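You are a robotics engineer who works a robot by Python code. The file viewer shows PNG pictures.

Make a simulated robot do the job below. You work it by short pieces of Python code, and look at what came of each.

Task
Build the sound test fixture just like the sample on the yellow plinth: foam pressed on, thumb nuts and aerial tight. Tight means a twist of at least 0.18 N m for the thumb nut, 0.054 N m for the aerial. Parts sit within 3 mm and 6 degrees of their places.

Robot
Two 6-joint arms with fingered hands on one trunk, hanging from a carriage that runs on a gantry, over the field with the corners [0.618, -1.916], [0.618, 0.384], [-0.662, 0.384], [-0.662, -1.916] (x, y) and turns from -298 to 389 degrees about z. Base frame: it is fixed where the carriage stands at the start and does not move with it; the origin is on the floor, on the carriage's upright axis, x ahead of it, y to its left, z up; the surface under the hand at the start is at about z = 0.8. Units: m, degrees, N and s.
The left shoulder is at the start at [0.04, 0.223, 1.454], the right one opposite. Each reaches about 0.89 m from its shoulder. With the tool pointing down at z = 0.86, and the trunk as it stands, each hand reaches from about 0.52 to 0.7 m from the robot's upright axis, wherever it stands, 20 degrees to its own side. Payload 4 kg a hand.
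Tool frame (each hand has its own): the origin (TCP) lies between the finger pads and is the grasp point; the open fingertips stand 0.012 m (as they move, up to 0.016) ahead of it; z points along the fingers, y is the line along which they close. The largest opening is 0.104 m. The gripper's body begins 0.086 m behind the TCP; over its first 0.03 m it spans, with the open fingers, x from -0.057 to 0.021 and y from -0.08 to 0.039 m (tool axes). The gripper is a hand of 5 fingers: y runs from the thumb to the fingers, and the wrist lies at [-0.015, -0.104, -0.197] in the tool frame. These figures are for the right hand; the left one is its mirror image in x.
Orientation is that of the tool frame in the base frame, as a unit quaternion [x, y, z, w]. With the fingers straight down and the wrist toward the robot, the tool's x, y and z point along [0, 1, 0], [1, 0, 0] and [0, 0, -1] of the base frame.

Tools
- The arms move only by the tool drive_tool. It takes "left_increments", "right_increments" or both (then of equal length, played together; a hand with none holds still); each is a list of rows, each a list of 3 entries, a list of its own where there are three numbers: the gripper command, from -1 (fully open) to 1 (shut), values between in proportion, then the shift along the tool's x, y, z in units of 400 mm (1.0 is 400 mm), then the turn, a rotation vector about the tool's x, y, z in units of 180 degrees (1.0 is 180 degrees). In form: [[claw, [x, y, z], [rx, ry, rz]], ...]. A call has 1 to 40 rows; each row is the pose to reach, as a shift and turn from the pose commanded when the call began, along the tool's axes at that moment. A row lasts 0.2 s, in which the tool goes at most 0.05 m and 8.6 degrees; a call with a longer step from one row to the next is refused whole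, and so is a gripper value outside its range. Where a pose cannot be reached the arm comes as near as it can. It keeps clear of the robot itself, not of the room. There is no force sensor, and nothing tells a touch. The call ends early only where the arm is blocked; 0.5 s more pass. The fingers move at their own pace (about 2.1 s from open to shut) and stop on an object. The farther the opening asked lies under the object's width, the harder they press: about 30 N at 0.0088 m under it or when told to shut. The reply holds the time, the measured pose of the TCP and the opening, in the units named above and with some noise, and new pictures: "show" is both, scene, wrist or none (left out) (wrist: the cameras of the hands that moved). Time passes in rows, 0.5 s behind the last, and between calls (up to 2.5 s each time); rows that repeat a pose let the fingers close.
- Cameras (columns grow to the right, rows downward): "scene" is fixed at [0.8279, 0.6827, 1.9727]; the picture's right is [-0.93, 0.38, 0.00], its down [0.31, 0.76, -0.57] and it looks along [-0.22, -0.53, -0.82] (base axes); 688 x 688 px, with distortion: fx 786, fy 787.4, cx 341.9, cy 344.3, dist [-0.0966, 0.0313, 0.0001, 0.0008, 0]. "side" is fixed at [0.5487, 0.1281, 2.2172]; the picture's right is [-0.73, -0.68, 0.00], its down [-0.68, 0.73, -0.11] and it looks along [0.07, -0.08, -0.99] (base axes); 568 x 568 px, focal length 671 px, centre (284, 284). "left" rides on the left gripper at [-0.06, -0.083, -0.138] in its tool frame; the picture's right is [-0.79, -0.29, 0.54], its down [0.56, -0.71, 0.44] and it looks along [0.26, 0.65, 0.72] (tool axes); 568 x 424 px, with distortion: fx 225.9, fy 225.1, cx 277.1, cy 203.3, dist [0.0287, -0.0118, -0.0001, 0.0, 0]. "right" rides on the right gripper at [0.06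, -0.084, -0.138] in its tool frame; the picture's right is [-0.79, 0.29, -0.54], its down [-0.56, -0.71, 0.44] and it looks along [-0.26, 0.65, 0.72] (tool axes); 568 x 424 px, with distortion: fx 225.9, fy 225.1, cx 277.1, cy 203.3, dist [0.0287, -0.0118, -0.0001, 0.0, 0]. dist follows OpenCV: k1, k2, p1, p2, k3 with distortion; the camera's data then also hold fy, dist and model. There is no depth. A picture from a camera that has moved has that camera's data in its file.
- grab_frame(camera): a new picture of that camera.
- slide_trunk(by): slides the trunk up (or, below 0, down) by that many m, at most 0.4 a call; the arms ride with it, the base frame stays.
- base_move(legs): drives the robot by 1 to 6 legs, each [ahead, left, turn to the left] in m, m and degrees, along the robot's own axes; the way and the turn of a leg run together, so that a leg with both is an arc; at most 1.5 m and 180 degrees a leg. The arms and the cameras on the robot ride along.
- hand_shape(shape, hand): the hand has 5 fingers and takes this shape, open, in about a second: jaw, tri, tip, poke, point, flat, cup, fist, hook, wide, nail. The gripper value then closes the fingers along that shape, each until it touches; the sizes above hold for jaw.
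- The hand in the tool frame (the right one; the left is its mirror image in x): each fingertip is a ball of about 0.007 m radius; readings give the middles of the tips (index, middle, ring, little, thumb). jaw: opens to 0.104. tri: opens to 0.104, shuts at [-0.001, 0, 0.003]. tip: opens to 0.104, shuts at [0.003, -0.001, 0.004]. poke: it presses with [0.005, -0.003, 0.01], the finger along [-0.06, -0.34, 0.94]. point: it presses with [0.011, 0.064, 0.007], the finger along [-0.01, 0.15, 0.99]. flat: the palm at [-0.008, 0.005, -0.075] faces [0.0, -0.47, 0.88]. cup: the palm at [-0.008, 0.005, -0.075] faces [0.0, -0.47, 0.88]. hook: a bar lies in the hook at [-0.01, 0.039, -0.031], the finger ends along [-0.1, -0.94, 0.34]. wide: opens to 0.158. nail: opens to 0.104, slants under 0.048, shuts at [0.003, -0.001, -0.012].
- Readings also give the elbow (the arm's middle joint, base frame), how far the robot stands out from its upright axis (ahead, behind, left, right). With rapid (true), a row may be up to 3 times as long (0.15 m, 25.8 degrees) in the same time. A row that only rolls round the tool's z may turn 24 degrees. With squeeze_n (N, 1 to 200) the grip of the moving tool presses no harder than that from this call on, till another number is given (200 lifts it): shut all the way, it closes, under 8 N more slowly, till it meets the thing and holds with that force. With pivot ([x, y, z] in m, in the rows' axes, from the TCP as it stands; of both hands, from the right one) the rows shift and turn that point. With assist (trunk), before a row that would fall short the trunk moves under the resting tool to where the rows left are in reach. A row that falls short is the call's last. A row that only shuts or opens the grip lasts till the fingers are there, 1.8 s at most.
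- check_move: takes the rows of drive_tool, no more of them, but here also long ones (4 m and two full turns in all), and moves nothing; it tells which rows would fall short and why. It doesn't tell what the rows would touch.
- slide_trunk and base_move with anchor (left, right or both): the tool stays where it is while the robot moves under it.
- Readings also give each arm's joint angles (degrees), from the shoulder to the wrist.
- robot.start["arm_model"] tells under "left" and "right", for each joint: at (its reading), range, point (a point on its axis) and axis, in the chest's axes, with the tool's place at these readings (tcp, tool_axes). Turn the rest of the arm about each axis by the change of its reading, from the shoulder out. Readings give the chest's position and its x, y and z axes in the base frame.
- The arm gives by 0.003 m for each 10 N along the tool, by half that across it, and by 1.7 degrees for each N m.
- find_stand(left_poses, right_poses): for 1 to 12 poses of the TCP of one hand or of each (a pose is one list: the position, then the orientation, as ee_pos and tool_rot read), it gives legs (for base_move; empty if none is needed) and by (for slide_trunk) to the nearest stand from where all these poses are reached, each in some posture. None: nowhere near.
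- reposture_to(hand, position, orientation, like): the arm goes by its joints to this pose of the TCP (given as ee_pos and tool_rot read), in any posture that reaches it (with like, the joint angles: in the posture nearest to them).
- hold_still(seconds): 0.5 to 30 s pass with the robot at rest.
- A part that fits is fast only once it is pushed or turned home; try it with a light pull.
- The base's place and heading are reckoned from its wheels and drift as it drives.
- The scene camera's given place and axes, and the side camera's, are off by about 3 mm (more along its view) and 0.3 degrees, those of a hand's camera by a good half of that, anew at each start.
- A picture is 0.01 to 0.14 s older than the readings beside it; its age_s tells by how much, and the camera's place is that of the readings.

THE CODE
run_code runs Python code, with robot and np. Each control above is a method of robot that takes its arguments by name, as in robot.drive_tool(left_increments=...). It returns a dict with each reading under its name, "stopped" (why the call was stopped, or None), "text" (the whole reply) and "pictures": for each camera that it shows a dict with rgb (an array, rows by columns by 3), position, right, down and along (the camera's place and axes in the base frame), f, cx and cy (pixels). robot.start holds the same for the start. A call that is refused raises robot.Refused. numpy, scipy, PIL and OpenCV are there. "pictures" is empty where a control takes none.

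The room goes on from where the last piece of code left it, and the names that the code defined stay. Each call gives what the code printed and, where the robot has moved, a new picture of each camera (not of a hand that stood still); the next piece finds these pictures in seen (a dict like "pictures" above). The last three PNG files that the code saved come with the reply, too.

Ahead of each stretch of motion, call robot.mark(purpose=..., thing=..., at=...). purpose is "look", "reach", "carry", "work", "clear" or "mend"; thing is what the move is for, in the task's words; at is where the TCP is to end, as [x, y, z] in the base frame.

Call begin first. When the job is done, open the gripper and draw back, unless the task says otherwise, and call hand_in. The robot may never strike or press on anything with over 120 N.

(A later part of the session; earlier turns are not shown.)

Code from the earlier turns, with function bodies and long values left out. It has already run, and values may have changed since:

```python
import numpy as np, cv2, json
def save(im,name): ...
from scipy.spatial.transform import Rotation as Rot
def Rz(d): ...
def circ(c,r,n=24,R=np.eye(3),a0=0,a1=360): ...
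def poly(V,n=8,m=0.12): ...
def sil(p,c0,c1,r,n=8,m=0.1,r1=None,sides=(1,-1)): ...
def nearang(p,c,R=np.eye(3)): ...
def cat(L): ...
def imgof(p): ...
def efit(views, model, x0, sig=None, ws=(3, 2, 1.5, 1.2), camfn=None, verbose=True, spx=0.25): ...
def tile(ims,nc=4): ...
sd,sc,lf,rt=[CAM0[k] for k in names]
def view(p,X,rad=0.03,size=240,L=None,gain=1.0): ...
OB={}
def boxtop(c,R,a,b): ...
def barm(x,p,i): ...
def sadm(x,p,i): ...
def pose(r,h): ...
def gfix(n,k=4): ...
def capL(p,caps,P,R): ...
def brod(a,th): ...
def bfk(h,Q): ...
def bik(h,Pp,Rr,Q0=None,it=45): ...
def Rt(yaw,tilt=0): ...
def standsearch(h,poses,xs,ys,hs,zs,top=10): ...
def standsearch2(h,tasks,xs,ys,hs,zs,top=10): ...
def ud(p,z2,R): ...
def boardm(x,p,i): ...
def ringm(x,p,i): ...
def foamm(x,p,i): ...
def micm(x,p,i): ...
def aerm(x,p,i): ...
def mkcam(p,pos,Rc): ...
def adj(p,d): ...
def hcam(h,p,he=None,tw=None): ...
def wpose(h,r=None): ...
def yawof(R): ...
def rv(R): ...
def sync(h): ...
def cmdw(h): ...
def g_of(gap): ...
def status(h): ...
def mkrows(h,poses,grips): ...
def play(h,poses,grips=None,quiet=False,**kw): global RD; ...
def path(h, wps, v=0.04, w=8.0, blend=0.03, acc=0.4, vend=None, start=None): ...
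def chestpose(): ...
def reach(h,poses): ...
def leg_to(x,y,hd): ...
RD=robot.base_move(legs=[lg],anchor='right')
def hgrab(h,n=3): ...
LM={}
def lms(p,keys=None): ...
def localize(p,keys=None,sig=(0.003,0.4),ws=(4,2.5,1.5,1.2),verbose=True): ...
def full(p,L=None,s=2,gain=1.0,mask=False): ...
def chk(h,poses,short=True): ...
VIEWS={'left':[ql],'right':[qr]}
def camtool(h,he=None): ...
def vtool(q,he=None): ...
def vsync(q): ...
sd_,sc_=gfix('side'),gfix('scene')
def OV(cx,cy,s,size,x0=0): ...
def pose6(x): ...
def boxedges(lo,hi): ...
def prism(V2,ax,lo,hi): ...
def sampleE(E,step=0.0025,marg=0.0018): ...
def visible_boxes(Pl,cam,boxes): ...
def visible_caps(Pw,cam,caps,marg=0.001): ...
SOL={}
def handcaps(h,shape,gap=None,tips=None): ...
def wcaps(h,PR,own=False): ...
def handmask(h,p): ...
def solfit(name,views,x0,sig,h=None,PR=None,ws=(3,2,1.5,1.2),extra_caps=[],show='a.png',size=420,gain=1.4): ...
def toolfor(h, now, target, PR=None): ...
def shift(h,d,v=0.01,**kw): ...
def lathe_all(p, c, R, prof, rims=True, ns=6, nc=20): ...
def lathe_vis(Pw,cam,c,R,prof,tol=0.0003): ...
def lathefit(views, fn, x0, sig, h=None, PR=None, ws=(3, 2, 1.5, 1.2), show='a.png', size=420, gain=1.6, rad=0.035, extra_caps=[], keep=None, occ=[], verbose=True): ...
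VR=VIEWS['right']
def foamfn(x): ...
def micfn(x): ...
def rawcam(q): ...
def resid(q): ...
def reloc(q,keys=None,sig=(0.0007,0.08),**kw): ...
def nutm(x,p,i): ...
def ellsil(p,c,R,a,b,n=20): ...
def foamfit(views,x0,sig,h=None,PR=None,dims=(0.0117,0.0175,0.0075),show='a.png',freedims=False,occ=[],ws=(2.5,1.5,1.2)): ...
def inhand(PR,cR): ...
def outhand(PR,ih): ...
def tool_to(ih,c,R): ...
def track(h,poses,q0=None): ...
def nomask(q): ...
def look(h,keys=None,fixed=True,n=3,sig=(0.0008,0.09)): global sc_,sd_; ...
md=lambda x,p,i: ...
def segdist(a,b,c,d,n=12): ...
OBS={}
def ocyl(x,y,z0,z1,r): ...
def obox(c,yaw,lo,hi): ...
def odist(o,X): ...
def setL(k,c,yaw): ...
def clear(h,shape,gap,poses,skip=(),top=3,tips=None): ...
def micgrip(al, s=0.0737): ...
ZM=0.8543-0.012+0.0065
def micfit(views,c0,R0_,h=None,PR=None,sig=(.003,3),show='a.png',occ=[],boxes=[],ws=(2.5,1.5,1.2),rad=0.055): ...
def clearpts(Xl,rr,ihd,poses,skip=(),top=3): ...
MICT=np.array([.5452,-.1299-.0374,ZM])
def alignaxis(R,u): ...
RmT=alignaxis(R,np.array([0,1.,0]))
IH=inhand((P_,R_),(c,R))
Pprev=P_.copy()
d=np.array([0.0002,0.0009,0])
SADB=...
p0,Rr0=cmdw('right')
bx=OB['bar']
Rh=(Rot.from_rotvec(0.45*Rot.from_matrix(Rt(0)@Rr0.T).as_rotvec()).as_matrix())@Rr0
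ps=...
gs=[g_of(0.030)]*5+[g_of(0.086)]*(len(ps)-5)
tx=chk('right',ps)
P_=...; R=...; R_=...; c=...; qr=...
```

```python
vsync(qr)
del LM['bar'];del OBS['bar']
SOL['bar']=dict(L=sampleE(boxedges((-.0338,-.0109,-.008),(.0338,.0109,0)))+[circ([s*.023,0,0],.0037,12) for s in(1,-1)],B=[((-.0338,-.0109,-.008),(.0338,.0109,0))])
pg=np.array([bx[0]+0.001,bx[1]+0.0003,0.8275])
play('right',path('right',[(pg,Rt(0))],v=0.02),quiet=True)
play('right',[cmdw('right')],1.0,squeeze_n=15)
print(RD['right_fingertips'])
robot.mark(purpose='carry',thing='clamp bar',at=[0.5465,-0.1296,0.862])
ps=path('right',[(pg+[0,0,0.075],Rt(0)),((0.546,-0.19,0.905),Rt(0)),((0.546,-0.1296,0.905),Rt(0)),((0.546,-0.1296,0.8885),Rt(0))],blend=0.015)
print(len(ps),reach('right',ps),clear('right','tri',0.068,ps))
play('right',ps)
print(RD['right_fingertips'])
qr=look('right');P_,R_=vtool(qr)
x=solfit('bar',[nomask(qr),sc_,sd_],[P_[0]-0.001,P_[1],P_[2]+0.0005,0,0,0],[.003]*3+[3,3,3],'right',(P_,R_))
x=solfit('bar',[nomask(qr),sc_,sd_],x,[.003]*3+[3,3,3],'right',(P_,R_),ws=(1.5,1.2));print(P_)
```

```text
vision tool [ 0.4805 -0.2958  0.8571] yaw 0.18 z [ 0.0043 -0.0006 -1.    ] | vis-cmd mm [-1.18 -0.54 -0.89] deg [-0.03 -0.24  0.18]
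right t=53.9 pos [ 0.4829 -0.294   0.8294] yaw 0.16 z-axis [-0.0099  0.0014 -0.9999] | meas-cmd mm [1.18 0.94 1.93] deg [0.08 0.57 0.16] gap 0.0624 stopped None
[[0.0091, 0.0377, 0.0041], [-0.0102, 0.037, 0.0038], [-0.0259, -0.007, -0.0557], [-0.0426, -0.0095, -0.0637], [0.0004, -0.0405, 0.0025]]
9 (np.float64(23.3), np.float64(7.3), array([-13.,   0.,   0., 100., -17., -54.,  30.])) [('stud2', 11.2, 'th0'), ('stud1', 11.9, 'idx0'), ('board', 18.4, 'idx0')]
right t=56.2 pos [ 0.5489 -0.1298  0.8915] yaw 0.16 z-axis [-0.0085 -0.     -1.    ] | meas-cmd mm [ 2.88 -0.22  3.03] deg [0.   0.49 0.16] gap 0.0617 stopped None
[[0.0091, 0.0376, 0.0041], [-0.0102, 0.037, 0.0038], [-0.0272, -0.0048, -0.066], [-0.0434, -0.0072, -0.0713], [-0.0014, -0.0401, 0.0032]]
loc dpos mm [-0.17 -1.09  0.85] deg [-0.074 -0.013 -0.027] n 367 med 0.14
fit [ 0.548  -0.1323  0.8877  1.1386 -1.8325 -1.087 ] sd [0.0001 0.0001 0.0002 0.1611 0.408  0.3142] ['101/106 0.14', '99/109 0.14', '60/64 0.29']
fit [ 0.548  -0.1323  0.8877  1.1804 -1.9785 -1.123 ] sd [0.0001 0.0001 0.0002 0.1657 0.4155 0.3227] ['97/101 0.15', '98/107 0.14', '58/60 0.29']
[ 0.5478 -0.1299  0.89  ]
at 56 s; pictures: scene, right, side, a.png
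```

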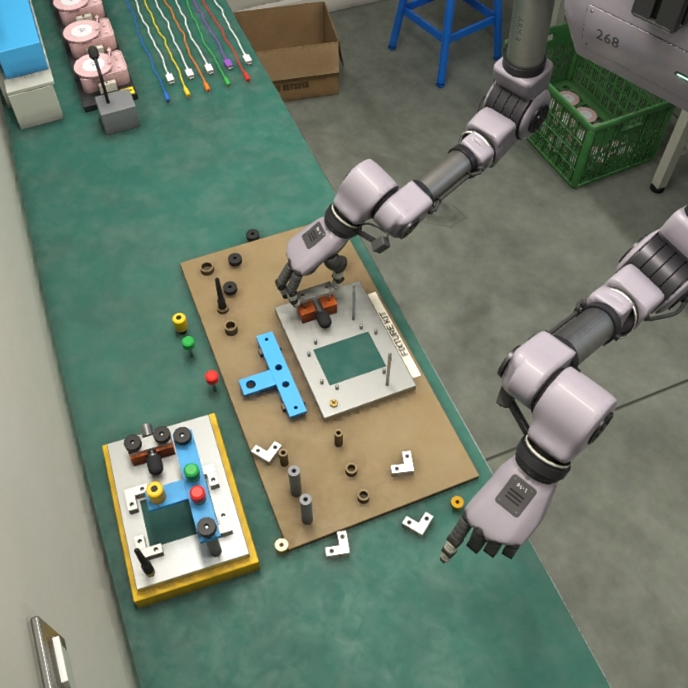

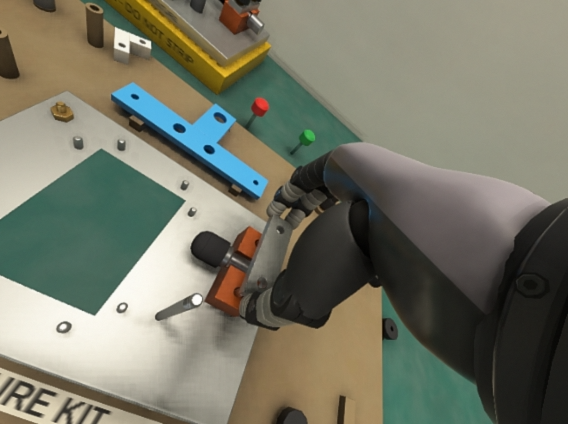

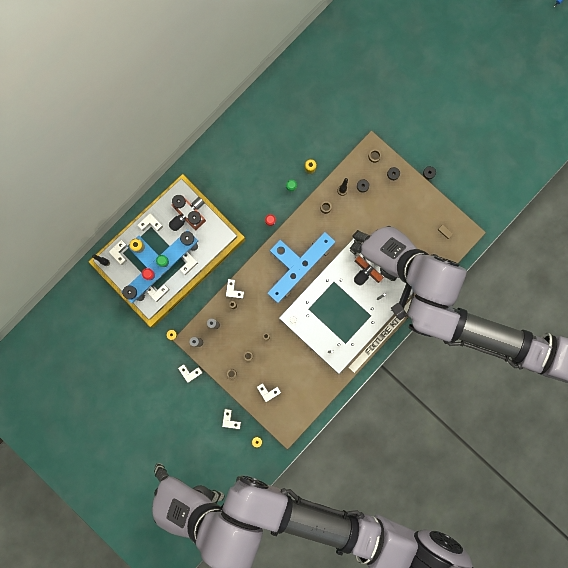

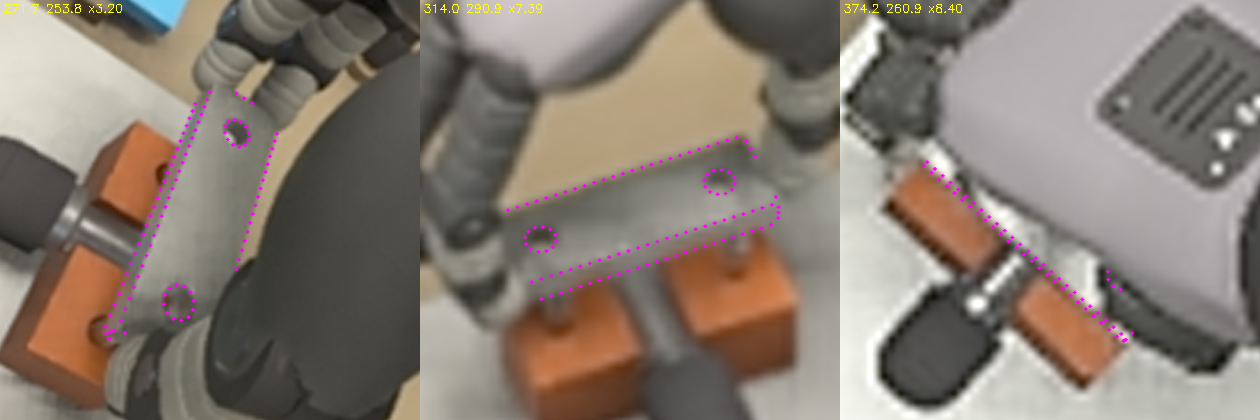

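```python
vsync(qr)
xx=x.copy();xx[4:]*=0.7
IH=inhand((P_,R_),pose6(xx))
tg=tool_to(IH,[0.5452,-0.1298,0.884],Rz(0))
play('right',path('right',[tg],v=0.004,w=2))
qr=look('right');P_,R_=vtool(qr)
x=solfit('bar',[nomask(qr),sc_,sd_],[0.5452,-0.1298,0.884,0,0,0],[.003]*3+[3,3,3],'right',(P_,R_),ws=(2,1.5,1.2));print(P_,outhand((P_,R_),IH)[0])
```

```text
vision tool [ 0.5478 -0.1299  0.89  ] yaw 0.06 z [-0.0084  0.0003 -1.    ] | vis-cmd mm [ 1.77 -0.31  1.5 ] deg [0.02 0.48 0.06]
right t=57.1 pos [ 0.5452 -0.1272  0.8874] yaw -1.12 z-axis [-0.0224  0.0257 -0.9994] | meas-cmd mm [0.11 0.27 1.03] deg [ 0.06  0.02 -0.02] gap 0.0603 stopped None
loc dpos mm [-1.06 -0.05  0.79] deg [-0.037 -0.105  0.072] n 369 med 0.13
fit [ 0.5455 -0.1291  0.8841 -0.5105 -0.4351 -0.145 ] sd [0.0001 0.0001 0.0002 0.1733 0.4567 0.3482] ['93/98 0.14', '95/107 0.23', '59/60 0.47']
[ 0.5452 -0.1272  0.8866] [ 0.5453 -0.1295  0.8842]
at 57 s; pictures: scene, right, side, a.png
```

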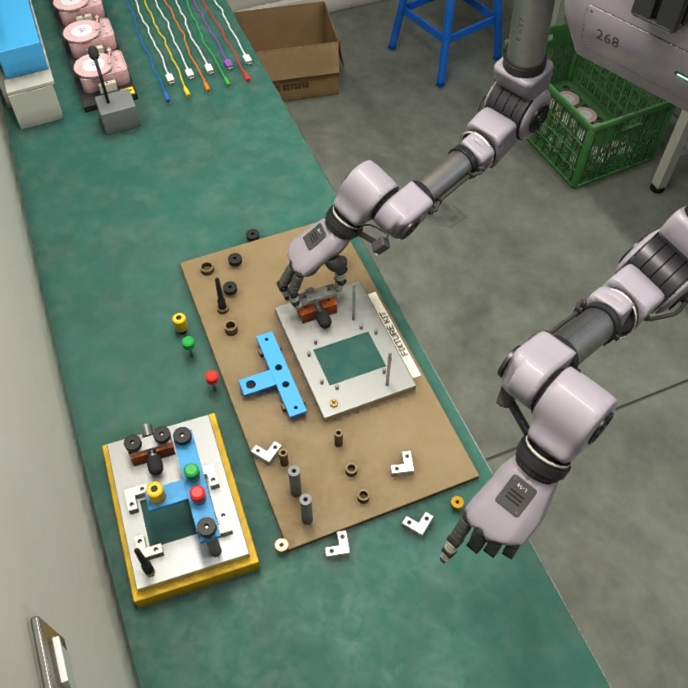

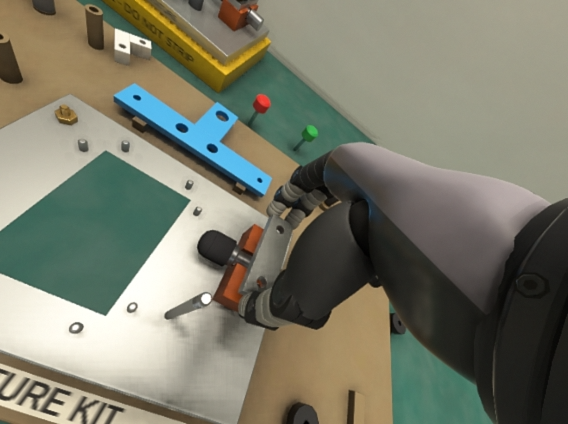

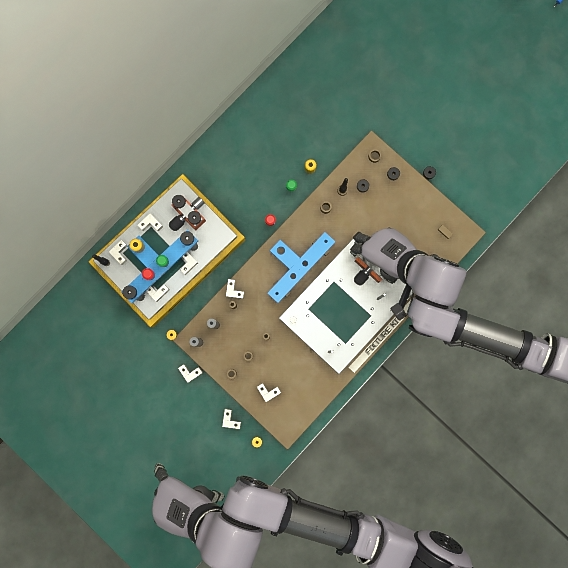

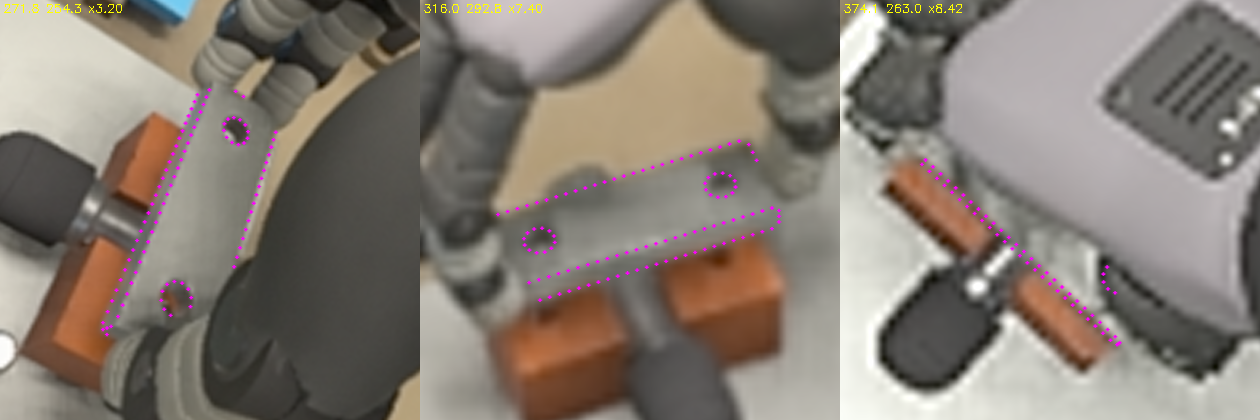

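```python
def lower(h,dxy,steps,tol=0.0018,keys=None):
    # straight down in stages; after each the camera tells how far the tool really went
    global P_,R_,qh
    Pp=P_.copy();p0,Rr0=cmdw(h);tot=0;d=np.array([dxy[0],dxy[1],0.])
    for i,(dz,v) in enumerate(steps):
        ps=path(h,[(p0+d+[0,0,-tot-dz],Rr0)],v=v,start=(p0+d+[0,0,-tot],Rr0))
        if i==0 and np.linalg.norm(d)>0.0004: ps=[(p0+d+[0,0,-0.0003],Rr0)]+ps
        play(h,ps,quiet=True);tot+=dz
        qh=look(h,keys,fixed=False);P_,R_=vtool(qh);lag=tot-(Pp[2]-P_[2])
        print('down %.1f lag %.1f mm'%(tot*1000,lag*1000),'xy',((P_-Pp)[:2]*1000).round(1))
        if lag>tol: return False
    return True
ok=lower('right',(-0.0002,-0.0005),[(0.007,0.003),(0.0155,0.006)])
qr=qh;sd_,sc_=gfix('side'),gfix('scene')
x=solfit('bar',[nomask(qr),sc_,sd_],[0.5452,-0.1298,P_[2]-0.0025,0,0,0],[.003]*3+[3,3,3],'right',(P_,R_),ws=(2,1.5,1.2));print(ok,P_)
```

```text
loc dpos mm [0.57 0.31 0.85] deg [-0.005  0.011 -0.014] n 362 med 0.11
down 7.0 lag 1.4 mm xy [ 0.9 -0.3]
loc dpos mm [-0.68 -0.31  0.22] deg [-0.113  0.105  0.067] n 336 med 0.11
down 22.5 lag 0.2 mm xy [-0.5 -0.6]
fit [ 0.5449 -0.1301  0.8642 -0.2506 -0.7624  3.6476] sd [0.0001 0.0001 0.0002 0.1966 0.4131 0.419 ] ['92/99 0.10', '79/107 0.28', '57/60 0.40']
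True [ 0.5447 -0.1277  0.8643]
at 60 s; pictures: scene, right, side, a.png
```

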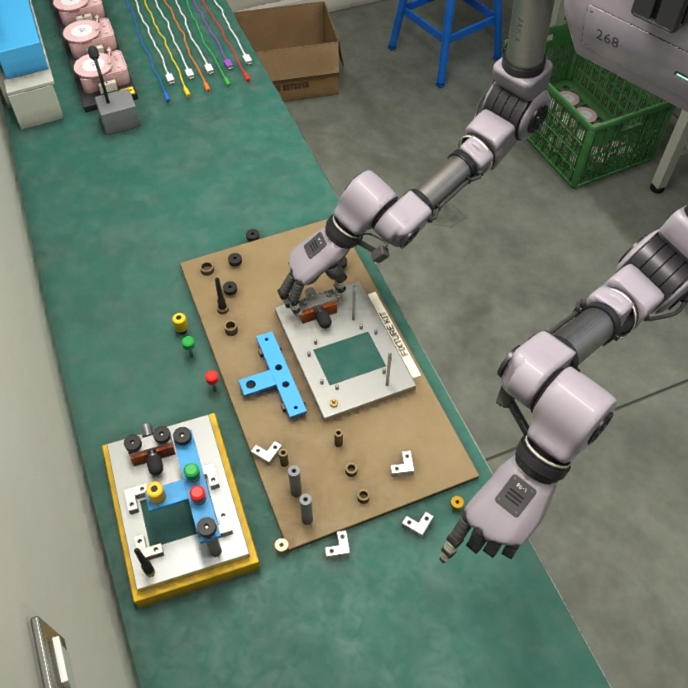

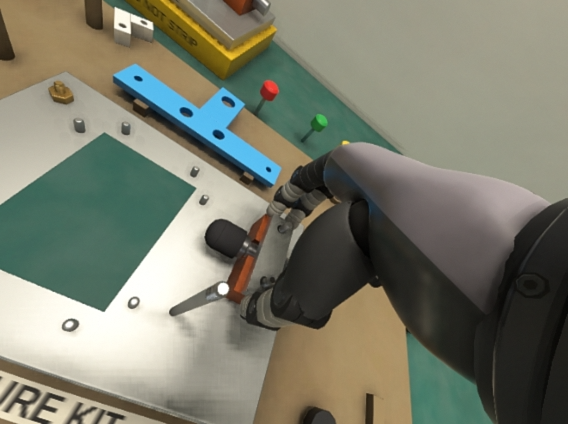

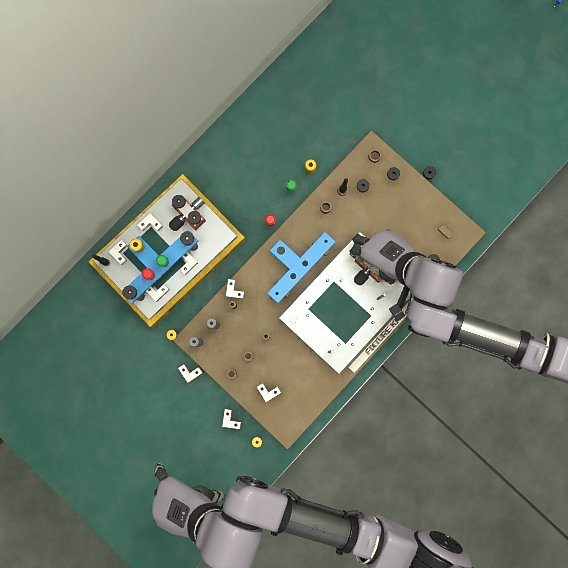

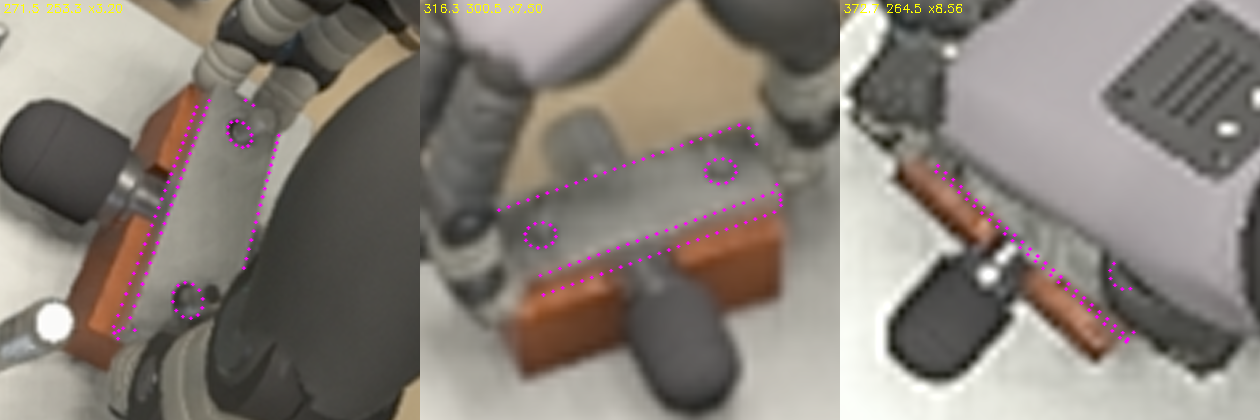

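```python
OBS['barS']=obox([.5452,-.1299,.8625],0,[-.034,-.011,-.008],[.034,.011,0])
ST1=np.array([.5682,-.1298]);ST2=np.array([.5221,-.1298])
def nuttool(xy,z,yaw,off=(-0.001,-0.002)): 
    R=Rt(yaw);return np.r_[xy,z]-R@np.array([off[0],off[1],0]),R
for y in range(165,-135,-15):
    a=clear('right','tri',0.034,[nuttool(ST2,0.8755,y)],skip=('stud2','barS','sad'),top=2)
    OBS['n2']=ocyl(*ST2,.8625,.8765,.0137)
    b=clear('right','tri',0.034,[nuttool(ST1,0.8755,y)],skip=('stud1','barS','sad'),top=2);del OBS['n2']
    print(y,a,'|',b)
```

```text
165 [('micS', 4.2, 'th0'), ('studLR', 6.1, 'ring2')] | [('n2', -3.4, 'idx0'), ('micS', 3.7, 'idx0')]
150 [('studLR', -2.6, 'mid2'), ('micS', 4.2, 'th0')] | [('n2', -1.4, 'idx0'), ('micS', 3.7, 'idx0')]
135 [('studLR', -7.7, 'mid2'), ('micS', 4.2, 'th0')] | [('micS', 3.7, 'idx0'), ('n2', 4.3, 'idx0')]
120 [('studLR', -3.7, 'idx2'), ('micS', 4.2, 'th0')] | [('micS', 3.7, 'idx0'), ('n2', 11.4, 'idx0')]
105 [('studLR', -0.6, 'idx2'), ('micS', 5.7, 'th0')] | [('micS', 3.7, 'idx0'), ('n2', 18.0, 'idx0')]
90 [('micS', 3.9, 'mid0'), ('studLR', 9.0, 'idx2')] | [('micS', 4.2, 'idx0'), ('n2', 24.5, 'idx0')]
75 [('micS', 3.7, 'mid0'), ('studLR', 18.5, 'idx2')] | [('micS', 4.9, 'th0'), ('n2', 23.7, 'th0')]
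60 [('micS', 3.7, 'mid0'), ('stud1', 20.9, 'mid0')] | [('micS', 4.2, 'th0'), ('n2', 17.7, 'th0')]
45 [('micS', 3.7, 'idx0'), ('stud1', 13.8, 'mid0')] | [('micS', 4.2, 'th0'), ('n2', 11.3, 'th0')]
30 [('micS', 3.7, 'idx0'), ('stud1', 7.5, 'mid0')] | [('micS', 4.2, 'th0'), ('n2', 5.2, 'th0')]
15 [('micS', 3.7, 'idx0'), ('stud1', 5.2, 'mid0')] | [('n2', 0.7, 'th0'), ('micS', 4.2, 'th0')]
0 [('micS', 3.7, 'idx0'), ('stud1', 8.9, 'mid0')] | [('n2', -0.5, 'th0'), ('micS', 4.2, 'th0')]
-15 [('micS', 3.7, 'idx0'), ('stud1', 6.6, 'idx0')] | [('n2', 1.7, 'th0'), ('micS', 4.2, 'th0')]
-30 [('studLR', 2.8, 'th2'), ('micS', 3.7, 'idx0')] | [('micS', 4.2, 'th0'), ('n2', 6.8, 'th0')]
-45 [('studLR', -2.2, 'th2'), ('micS', 3.7, 'idx0')] | [('micS', 4.2, 'th0'), ('n2', 13.2, 'th0')]
-60 [('studLR', 0.5, 'th2'), ('micS', 3.7, 'idx0')] | [('micS', 4.2, 'th0'), ('n2', 19.7, 'th0')]
-75 [('micS', 3.7, 'idx0'), ('studLR', 8.5, 'th2')] | [('micS', 5.7, 'th0'), ('n2', 25.7, 'th0')]
-90 [('micS', 4.2, 'idx0'), ('studLR', 17.9, 'th2')] | [('micS', 3.9, 'mid0'), ('n2', 23.5, 'mid0')]
-105 [('micS', 4.9, 'th0'), ('studLR', 16.3, 'lit0')] | [('micS', 3.7, 'mid0'), ('n2', 16.8, 'mid0')]
-120 [('micS', 4.2, 'th0'), ('studLR', 5.9, 'lit0')] | [('micS', 3.7, 'mid0'), ('n2', 10.2, 'mid0')]
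at 60 s; pictures: none, as the robot has not moved
```

```python
vsync(qr)
p0,Rr0=cmdw('right');nC=OB['nutC']
print([ (y,reach('right',[nuttool(nC[:2],0.825,y)])[0]) for y in(0,30,60,90)])
pg,Rg=nuttool(nC[:2],0.8248,45)
ps=path('right',[(p0+[0,0,0.04],Rr0),((0.52,-0.19,0.905),Rt(15)),(pg+[0,0,0.06],Rg),(pg+[0,0,0.025],Rg)],blend=0.02)
gs=[g_of(0.080)]*3+[g_of(0.042)]*(len(ps)-3)
print(len(ps),reach('right',ps),clear('right','tri',0.08,ps[:5]),clear('right','tri',0.042,ps[4:]))
tx=chk('right',ps+[(pg,Rg)]);print(tx)
if tx.startswith('every'):
    robot.mark(purpose='clear',thing='clamp bar',at=list(p0+[0,0,0.04]))
    play('right',[(p0,Rr0)],g_of(0.080),quiet=True)
    robot.mark(purpose='reach',thing='thumb nut',at=list(pg))
    play('right',ps,gs)
    del LM['sad']
    qr=look('right');P_,R_=vtool(qr)
    x=solfit('bar',[nomask(qr),sc_,sd_],[0.5452,-0.1299,0.8625,0,0,0],[.003]*3+[3,3,3],'right',(P_,R_),ws=(2,1.5,1.2))
```

```text
vision tool [ 0.5447 -0.1277  0.8643] yaw -1.00 z [-0.0212  0.0247 -0.9995] | vis-cmd mm [-0.17  0.25  0.41] deg [ 0.01 -0.05  0.09]
[(0, np.float64(30.2)), (30, np.float64(27.0)), (60, np.float64(36.3)), (90, np.float64(34.0))]
9 (np.float64(23.6), np.float64(9.8), array([-33.,  28.,   0., 106.,  38., -36., -22.])) [('barS', 8.9, 'mid0'), ('stud1', 12.9, 'mid0'), ('stud2', 15.4, 'th0')] [('nutC', 17.9, 'th0'), ('board', 26.5, 'idx0'), ('plate', 32.6, 'idx0')]
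every row is in reach
right fingertips at the last pose, as now bent (base frame): [[0.479, -0.196, 0.82], [0.493, -0.209, 0.82], [0.474, -0.251, 0.89], [0.484, -0.264, 0.895], [0.431, -0.257, 0.821]]
right t=63.6 pos [ 0.4605 -0.2296  0.848 ] yaw 44.72 z-axis [-0.0037  0.0015 -1.    ] | meas-cmd mm [ 1.2  -1.09 -1.77] deg [ 0.09  0.21 -0.28] gap 0.0426 stopped None
loc dpos mm [ 2.36 -0.03  0.01] deg [ 0.066 -0.191  0.094] n 415 med 0.18
fit [ 0.5445 -0.1297  0.8635 -0.0307 -0.0841 -0.3841] sd [0.0001 0.     0.0001 0.1216 0.3324 0.1405] ['122/135 0.23', '124/138 0.27', '133/141 0.27']
at 64 s; pictures: scene, right, side, a.png
```

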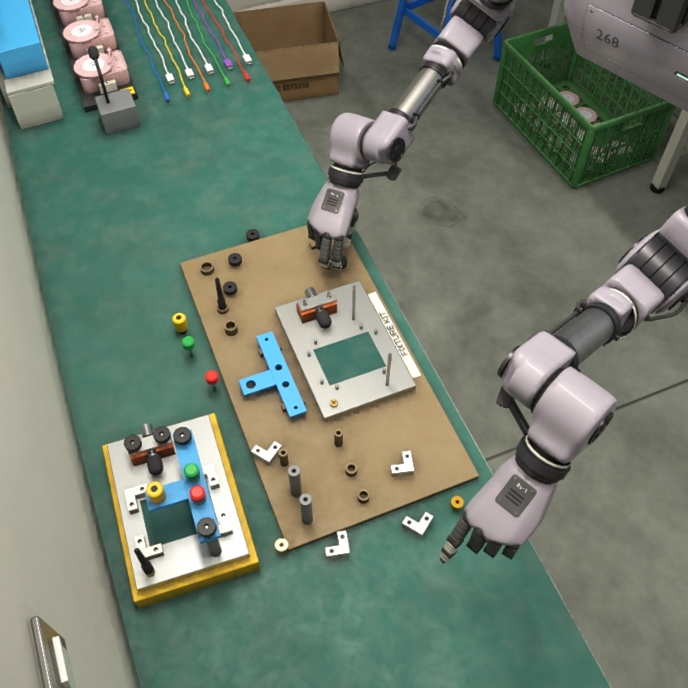

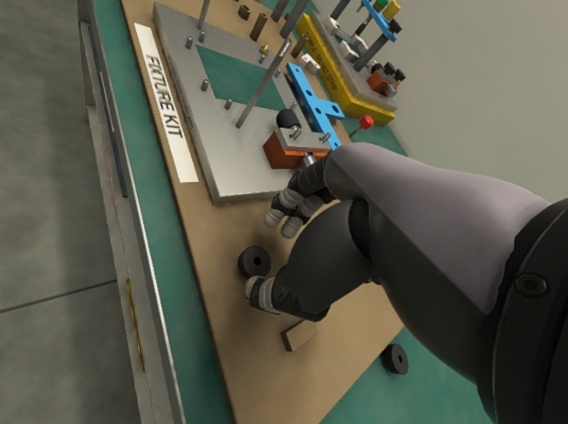

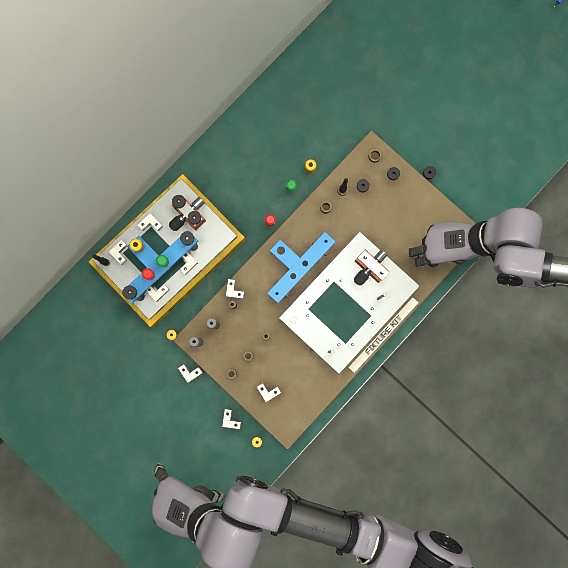

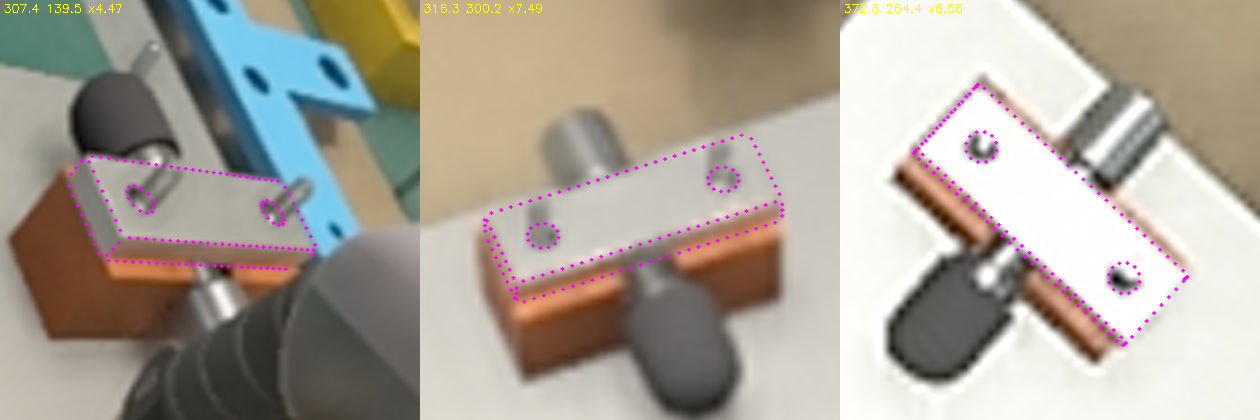

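```python
vsync(qr)
def nutL(p,c,R,ph=None,Rv=0.0137,rh=0.0037):
    # c: centre of the top face
    L=[circ(c,rh,14,R)]
    if ph is None:
        a=nearang(p,c,R);r=Rv*0.977
        L+=[circ(c,r,30,R),circ(c-R[:,2]*0.009,r,12,R,a0=a-75,a1=a+75)]+sil(p,c-R[:,2]*0.009,c,r,3,0.2)
    else:
        V=[c+R@[Rv*np.cos(t),Rv*np.sin(t),0] for t in np.radians(ph+30*np.arange(12))]
        L+=poly(V,3,0.2)+poly([v-R[:,2]*0.009 for v in V],3,0.2)
    return L
NPROF=[(-0.014,-0.009,0.007,0.007),(-0.009,0,0.0131,0.0131)]
def nutfit(views,x0,sig,h=None,PR=None,show='a.png',ws=(2.5,1.5,1.2),poly12=False,verbose=True,hole=True):
    def allp(x,p):
        c,R=pose6([x[0],x[1],x[2],0,x[4],x[5]]);L=nutL(p,c,R,x[3] if poly12 else None)
        return (*cat(L if hole else L[1:]),c,R)
    sel=[]
    for p in views:
        Pw,_,c,R=allp(np.array(x0,float),p);v=lathe_vis(Pw,p['position'],c,R,NPROF)
        if h: v&=visible_caps(Pw,p['position'],wcaps(h,PR,own=p.get('h')==h),0.0008)
        sel.append(v)
    def md(x,p,i): a=allp(x,p);return [(a[0][sel[i]],a[1][sel[i]])]
    x=efit(views,md,x0,sig,ws=ws,verbose=verbose)
    if show: save(tile([view(p,x[:3]-[0,0,0.004],0.026,420,md(x,p,i),2.0) for i,p in enumerate(views)],3),show)
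    return x
xn=nutfit([nomask(qr),sc,sd,VR[8]],[nC[0],nC[1],0.826,0,0,0],[.002,.002,.002,1e-3,1e-3,1e-3],'right',(P_,R_),show='b.png')
pg,Rg=nuttool(xn[:2],0.8252,45,(-0.002,-0.001))
del LM['nutC'];del OBS['nutC']
play('right',path('right',[(pg,Rg)],v=0.015),quiet=True)
play('right',[cmdw('right')],1.0,squeeze_n=12)
print(RD['right_fingertips'])
qr=look('right');P_,R_=vtool(qr)
x=nutfit([nomask(qr),sc_],xn,[.002,.002,.0001,1e-3,.01,.01],'right',(P_,R_))
IH=inhand((P_,R_),pose6(x));print(IH[0],IH[1][:,2])
```

```text
vision tool [ 0.4602 -0.229   0.8475] yaw 44.88 z [-0.0005  0.0017 -1.    ] | vis-cmd mm [ 0.88 -0.49 -2.35] deg [ 0.1   0.03 -0.12]
fit [ 0.4586 -0.2303  0.8267  0.     -0.     -0.    ] sd [0.     0.0001 0.0002 0.001  0.001  0.001 ] ['46/53 0.38', '26/26 0.52', '15/15 0.21', '57/62 0.25']
right t=66.5 pos [ 0.4579 -0.2267  0.8265] yaw 44.72 z-axis [-0.0037  0.0015 -1.    ] | meas-cmd mm [0.03 1.42 1.33] deg [ 0.09  0.21 -0.28] gap 0.0188 stopped None
[[0.0068, 0.0128, 0.0041], [-0.0096, 0.0153, 0.003], [-0.0257, -0.008, -0.0605], [-0.042, -0.0094, -0.0648], [0.0007, -0.0179, 0.0019]]
loc dpos mm [ 0.9   0.51 -0.26] deg [-0.189 -0.168  0.156] n 355 med 0.20
fit [ 0.4613 -0.2298  0.8267  0.     -0.      0.    ] sd [0.0001 0.0001 0.0001 0.001  0.01   0.01  ] ['24/38 0.23', '13/17 0.08']
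[-0.0038  0.0001 -0.0021] [ 0.0002 -0.0008 -1.    ]
at 66 s; pictures: scene, right, side, b.png, a.png
```

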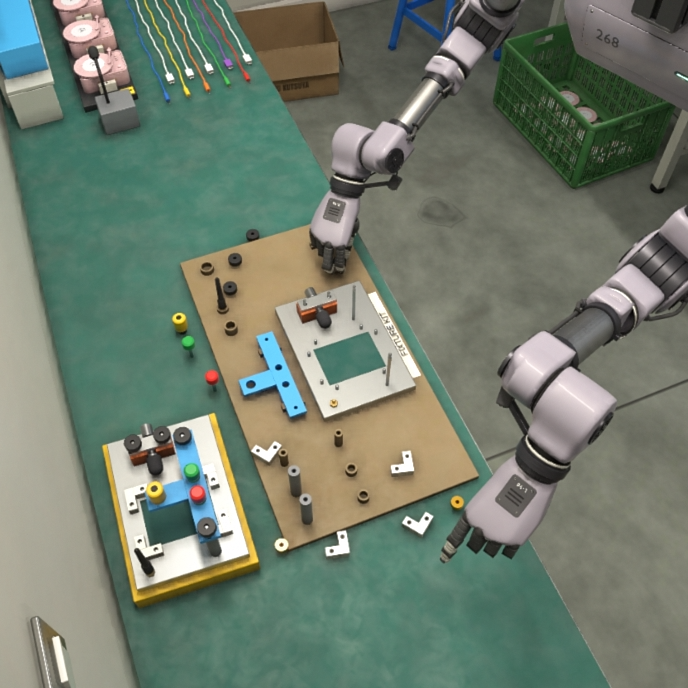

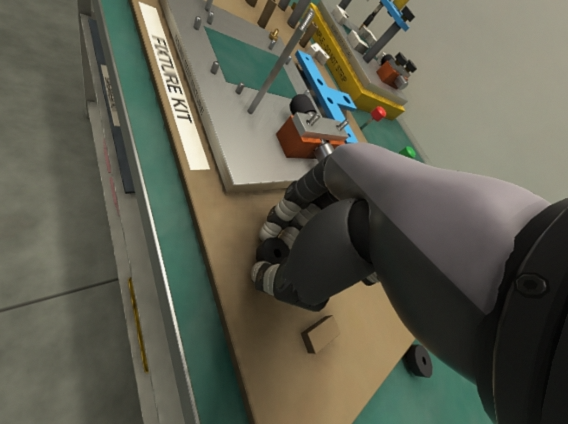

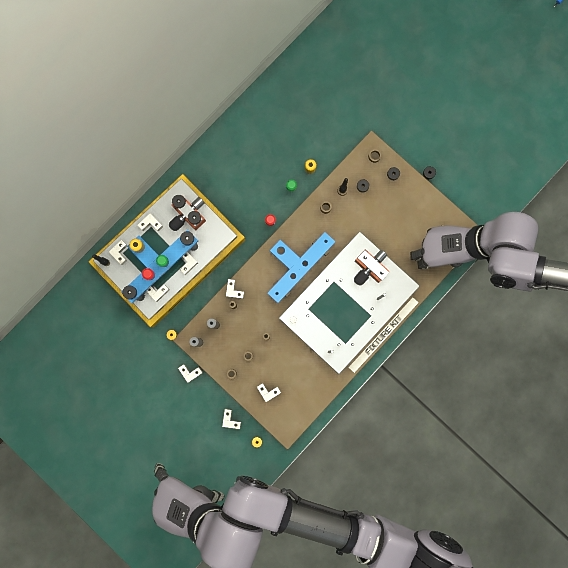

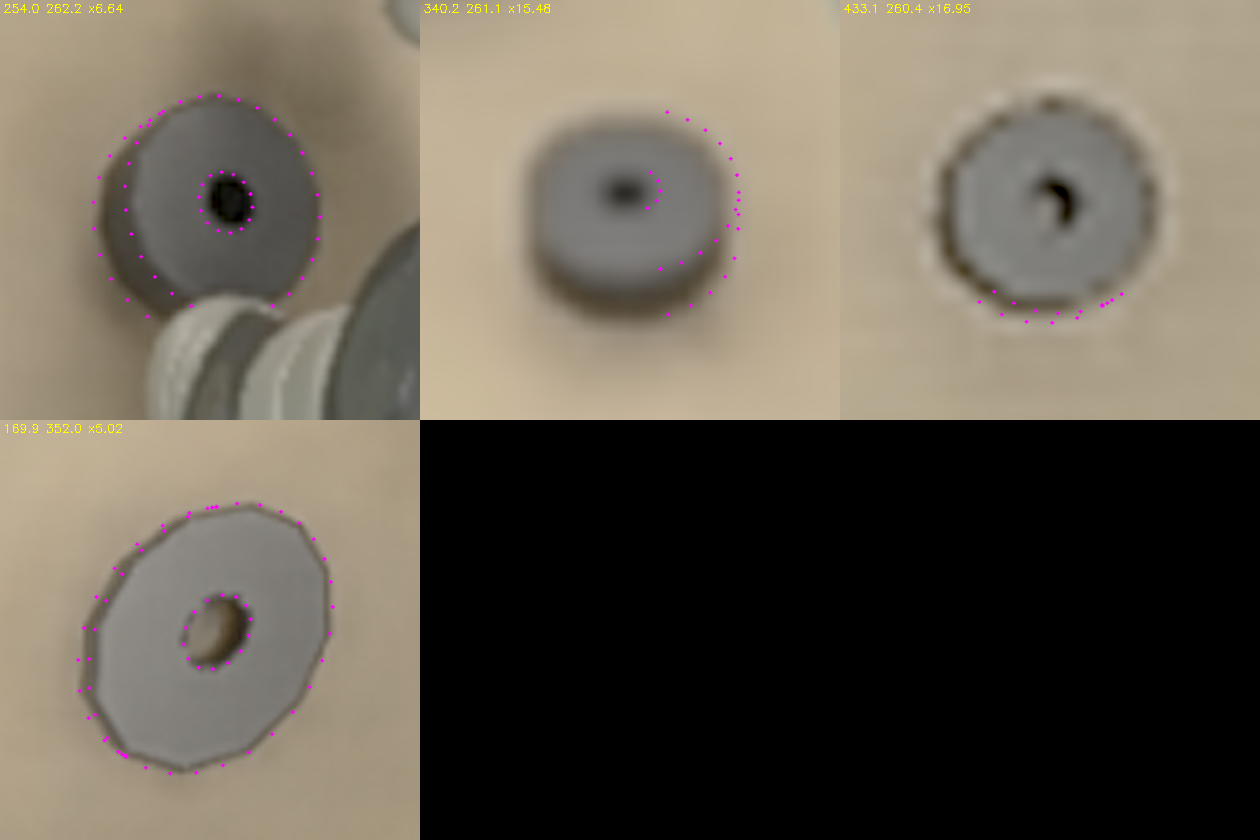

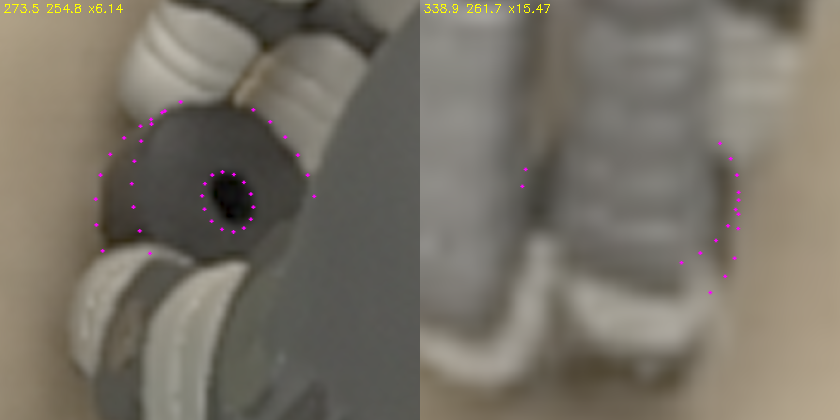

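```python
VR=VIEWS['right']
for i,q in enumerate(VR): print(i,vtool(q)[0],round(yawof(vtool(q)[1])),resid(q).round(2))
nB=OB['nutB']
save(tile([view(VR[i],[nB[0],nB[1],0.821],0.02,420,gain=2.2) for i in(1,2,10,12,15,16)],3),'a.png')
```

```text
0 [ 0.5628 -0.2674  1.0138] 0 [ 0.08 -0.92 -1.01 -0.04 -0.05  0.04]
1 [ 0.7162 -0.3815  0.8603] -19 [-0.14  0.82 -0.38  0.03  0.01 -0.05]
2 [ 0.7136 -0.3826  0.8215] -19 [ 0.84  0.26  0.16  0.   -0.04 -0.02]
3 [ 0.547  -0.1296  0.9039] 0 [ 0.4  -0.33  0.84 -0.01  0.04 -0.  ]
4 [ 0.5475 -0.1295  0.8988] 0 [-0.4   0.5   0.85 -0.01  0.06 -0.07]
5 [ 0.5458 -0.1301  0.8962] 0 [-0.46  0.29 -0.35 -0.07  0.13  0.05]
6 [ 0.5454 -0.1306  0.8904] 0 [-0.   -0.9  -0.59  0.04  0.05 -0.03]
7 [ 0.5466 -0.13    0.85  ] 0 [-0.45 -0.08  0.37  0.07 -0.02 -0.04]
8 [ 0.534  -0.2546  0.859 ] 0 [ 0.18  0.63  0.39 -0.02 -0.02  0.  ]
9 [ 0.5343 -0.2543  0.8298] 0 [-0.14 -0.88  0.1  -0.02 -0.09 -0.02]
10 [ 0.701  -0.315   0.9085] -20 [-0.62  0.21 -0.07 -0.01  0.01  0.04]
11 [ 0.7027 -0.3151  0.9035] -20 [-0.18  0.82  0.88 -0.01 -0.02  0.04]
12 [ 0.7021 -0.3129  0.8961] -20 [-0.86  0.42 -0.72 -0.    0.03  0.05]
13 [ 0.7036 -0.3135  0.8887] -20 [-1.03  0.49  0.37 -0.01  0.    0.01]
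14 [ 0.7037 -0.3138  0.888 ] -20 [-0.95  0.51  0.06 -0.02  0.05  0.  ]
15 [ 0.7028 -0.3186  0.8869] -30 [-0.59 -1.59 -2.21  0.1  -0.06  0.17]
16 [ 0.7009 -0.3176  0.9032] -30 [-0.07 -1.64 -1.11  0.03 -0.01  0.21]
17 [ 0.5482 -0.0943  0.8771] -1 [-0.56  0.7   0.43 -0.2  -0.09  0.06]
18 [ 0.5472 -0.0944  0.8669] 2 [ 0.04  2.19 -0.61 -0.2  -0.05 -0.02]
19 [ 0.5479 -0.093   0.8519] 2 [-0.67  1.1  -1.28 -0.2  -0.15 -0.01]
20 [ 0.4805 -0.2958  0.8571] 0 [-0.71 -1.61 -1.64 -0.   -0.25  0.16]
21 [ 0.5478 -0.1299  0.89  ] 0 [-0.17 -1.09  0.85 -0.07 -0.01 -0.03]
22 [ 0.5452 -0.1272  0.8866] -1 [-1.06 -0.05  0.79 -0.04 -0.11  0.07]
23 [ 0.546  -0.1275  0.881 ] -1 [ 0.57  0.31  0.85 -0.    0.01 -0.01]
24 [ 0.5447 -0.1277  0.8643] -1 [-0.68 -0.31  0.22 -0.11  0.11  0.07]
25 [ 0.4602 -0.229   0.8475] 45 [ 2.36 -0.03  0.01  0.07 -0.19  0.09]
26 [ 0.4586 -0.2272  0.8245] 45 [ 0.9   0.51 -0.26 -0.19 -0.17  0.16]
at 66 s; pictures: a.png
```

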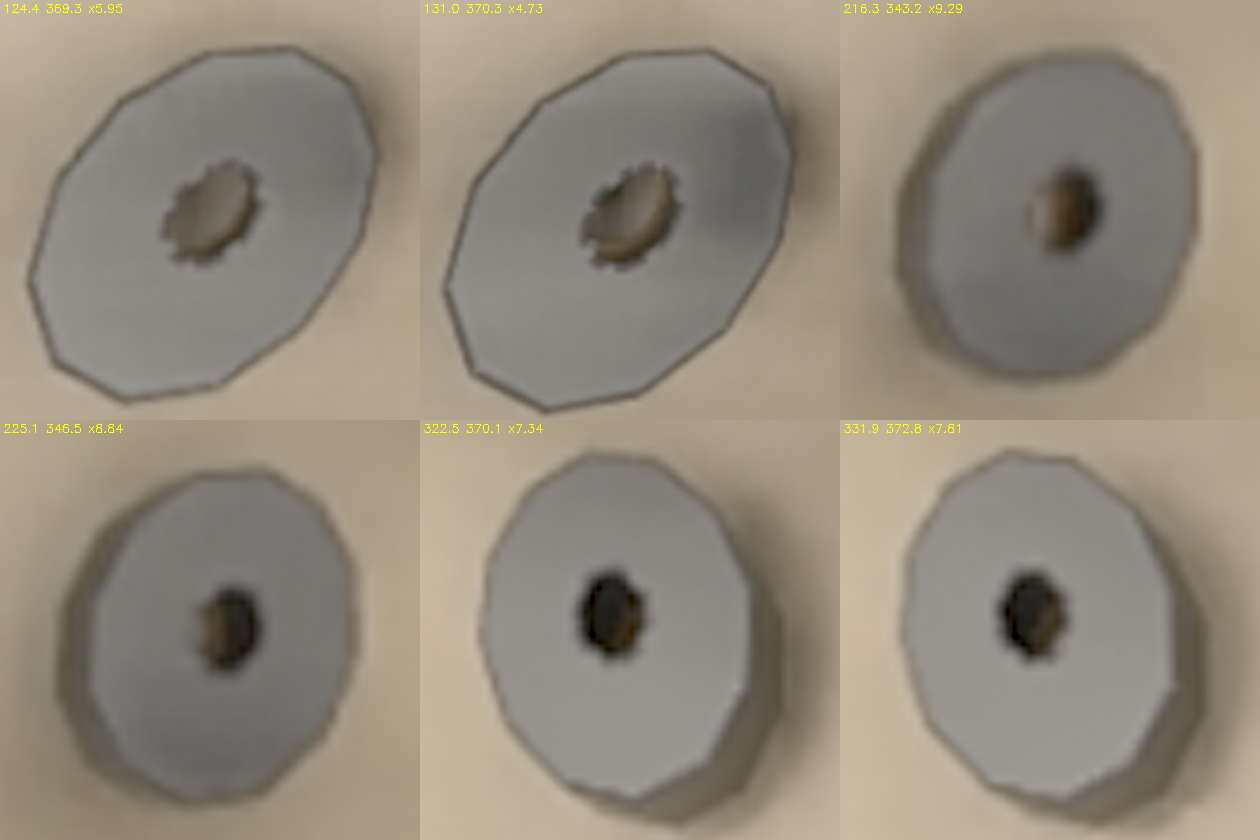

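```python
ND=[0.0134,0.0034,0.009]
def nutL(p,c,R,ph=None,dims=None):
    Rv,rh,hh=dims if dims is not None else ND
    L=[circ(c,rh,14,R)]
    if ph is None:
        a=nearang(p,c,R);r=Rv*0.977
        L+=[circ(c,r,30,R),circ(c-R[:,2]*hh,r,12,R,a0=a-75,a1=a+75)]+sil(p,c-R[:,2]*hh,c,r,3,0.2)
    else:
        V=[c+R@[Rv*np.cos(t),Rv*np.sin(t),0] for t in np.radians(ph+30*np.arange(12))]
        L+=poly(V,3,0.2)+poly([v-R[:,2]*hh for v in V],3,0.2)
    return L
NPROF=[(-0.014,-0.009,0.006,0.006),(-0.009,0,0.0131,0.0131)]
vs=[nomask(VR[i]) for i in(1,2,10,12,15,16)]
for ph in(0,10,20):
    sel=[lathe_vis(cat(nutL(p,np.array([nB[0],nB[1],0.826]),np.eye(3),ph))[0],p['position'],np.array([nB[0],nB[1],0.826]),np.eye(3),NPROF) for p in vs]
    def md(x,p,i):
        a,b=cat(nutL(p,x[:3],np.eye(3),x[3],x[4:]));return [(a[sel[i]],b[sel[i]])]
    xx=efit(vs,md,[nB[0],nB[1],0.826,ph]+ND,[.002]*3+[20]+[.001]*3,ws=(2,1.5,1.2,1.2))
save(tile([view(p,xx[:3],0.02,420,md(xx,p,i),gain=2.2) for i,p in enumerate(vs)],3),'a.png')
```

```text
fit [  0.6452  -0.3122   0.8261 -10.503    0.0135   0.0035   0.0096] sd [0.     0.     0.0001 0.3815 0.     0.     0.0002] ['60/63 0.25', '56/63 0.14', '64/69 0.13', '68/69 0.15', '67/69 0.20', '68/69 0.21']
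fit [ 0.6452 -0.3122  0.8261 19.492   0.0135  0.0035  0.0096] sd [0.     0.     0.0001 0.384  0.     0.     0.0002] ['60/63 0.27', '54/61 0.13', '64/69 0.13', '68/69 0.16', '68/68 0.20', '69/69 0.21']
fit [ 0.6452 -0.3122  0.8261 19.4914  0.0135  0.0035  0.0096] sd [0.     0.     0.0001 0.381  0.     0.     0.0002] ['61/64 0.26', '56/63 0.14', '63/68 0.13', '68/68 0.15', '67/68 0.20', '68/68 0.21']
at 66 s; pictures: a.png
```

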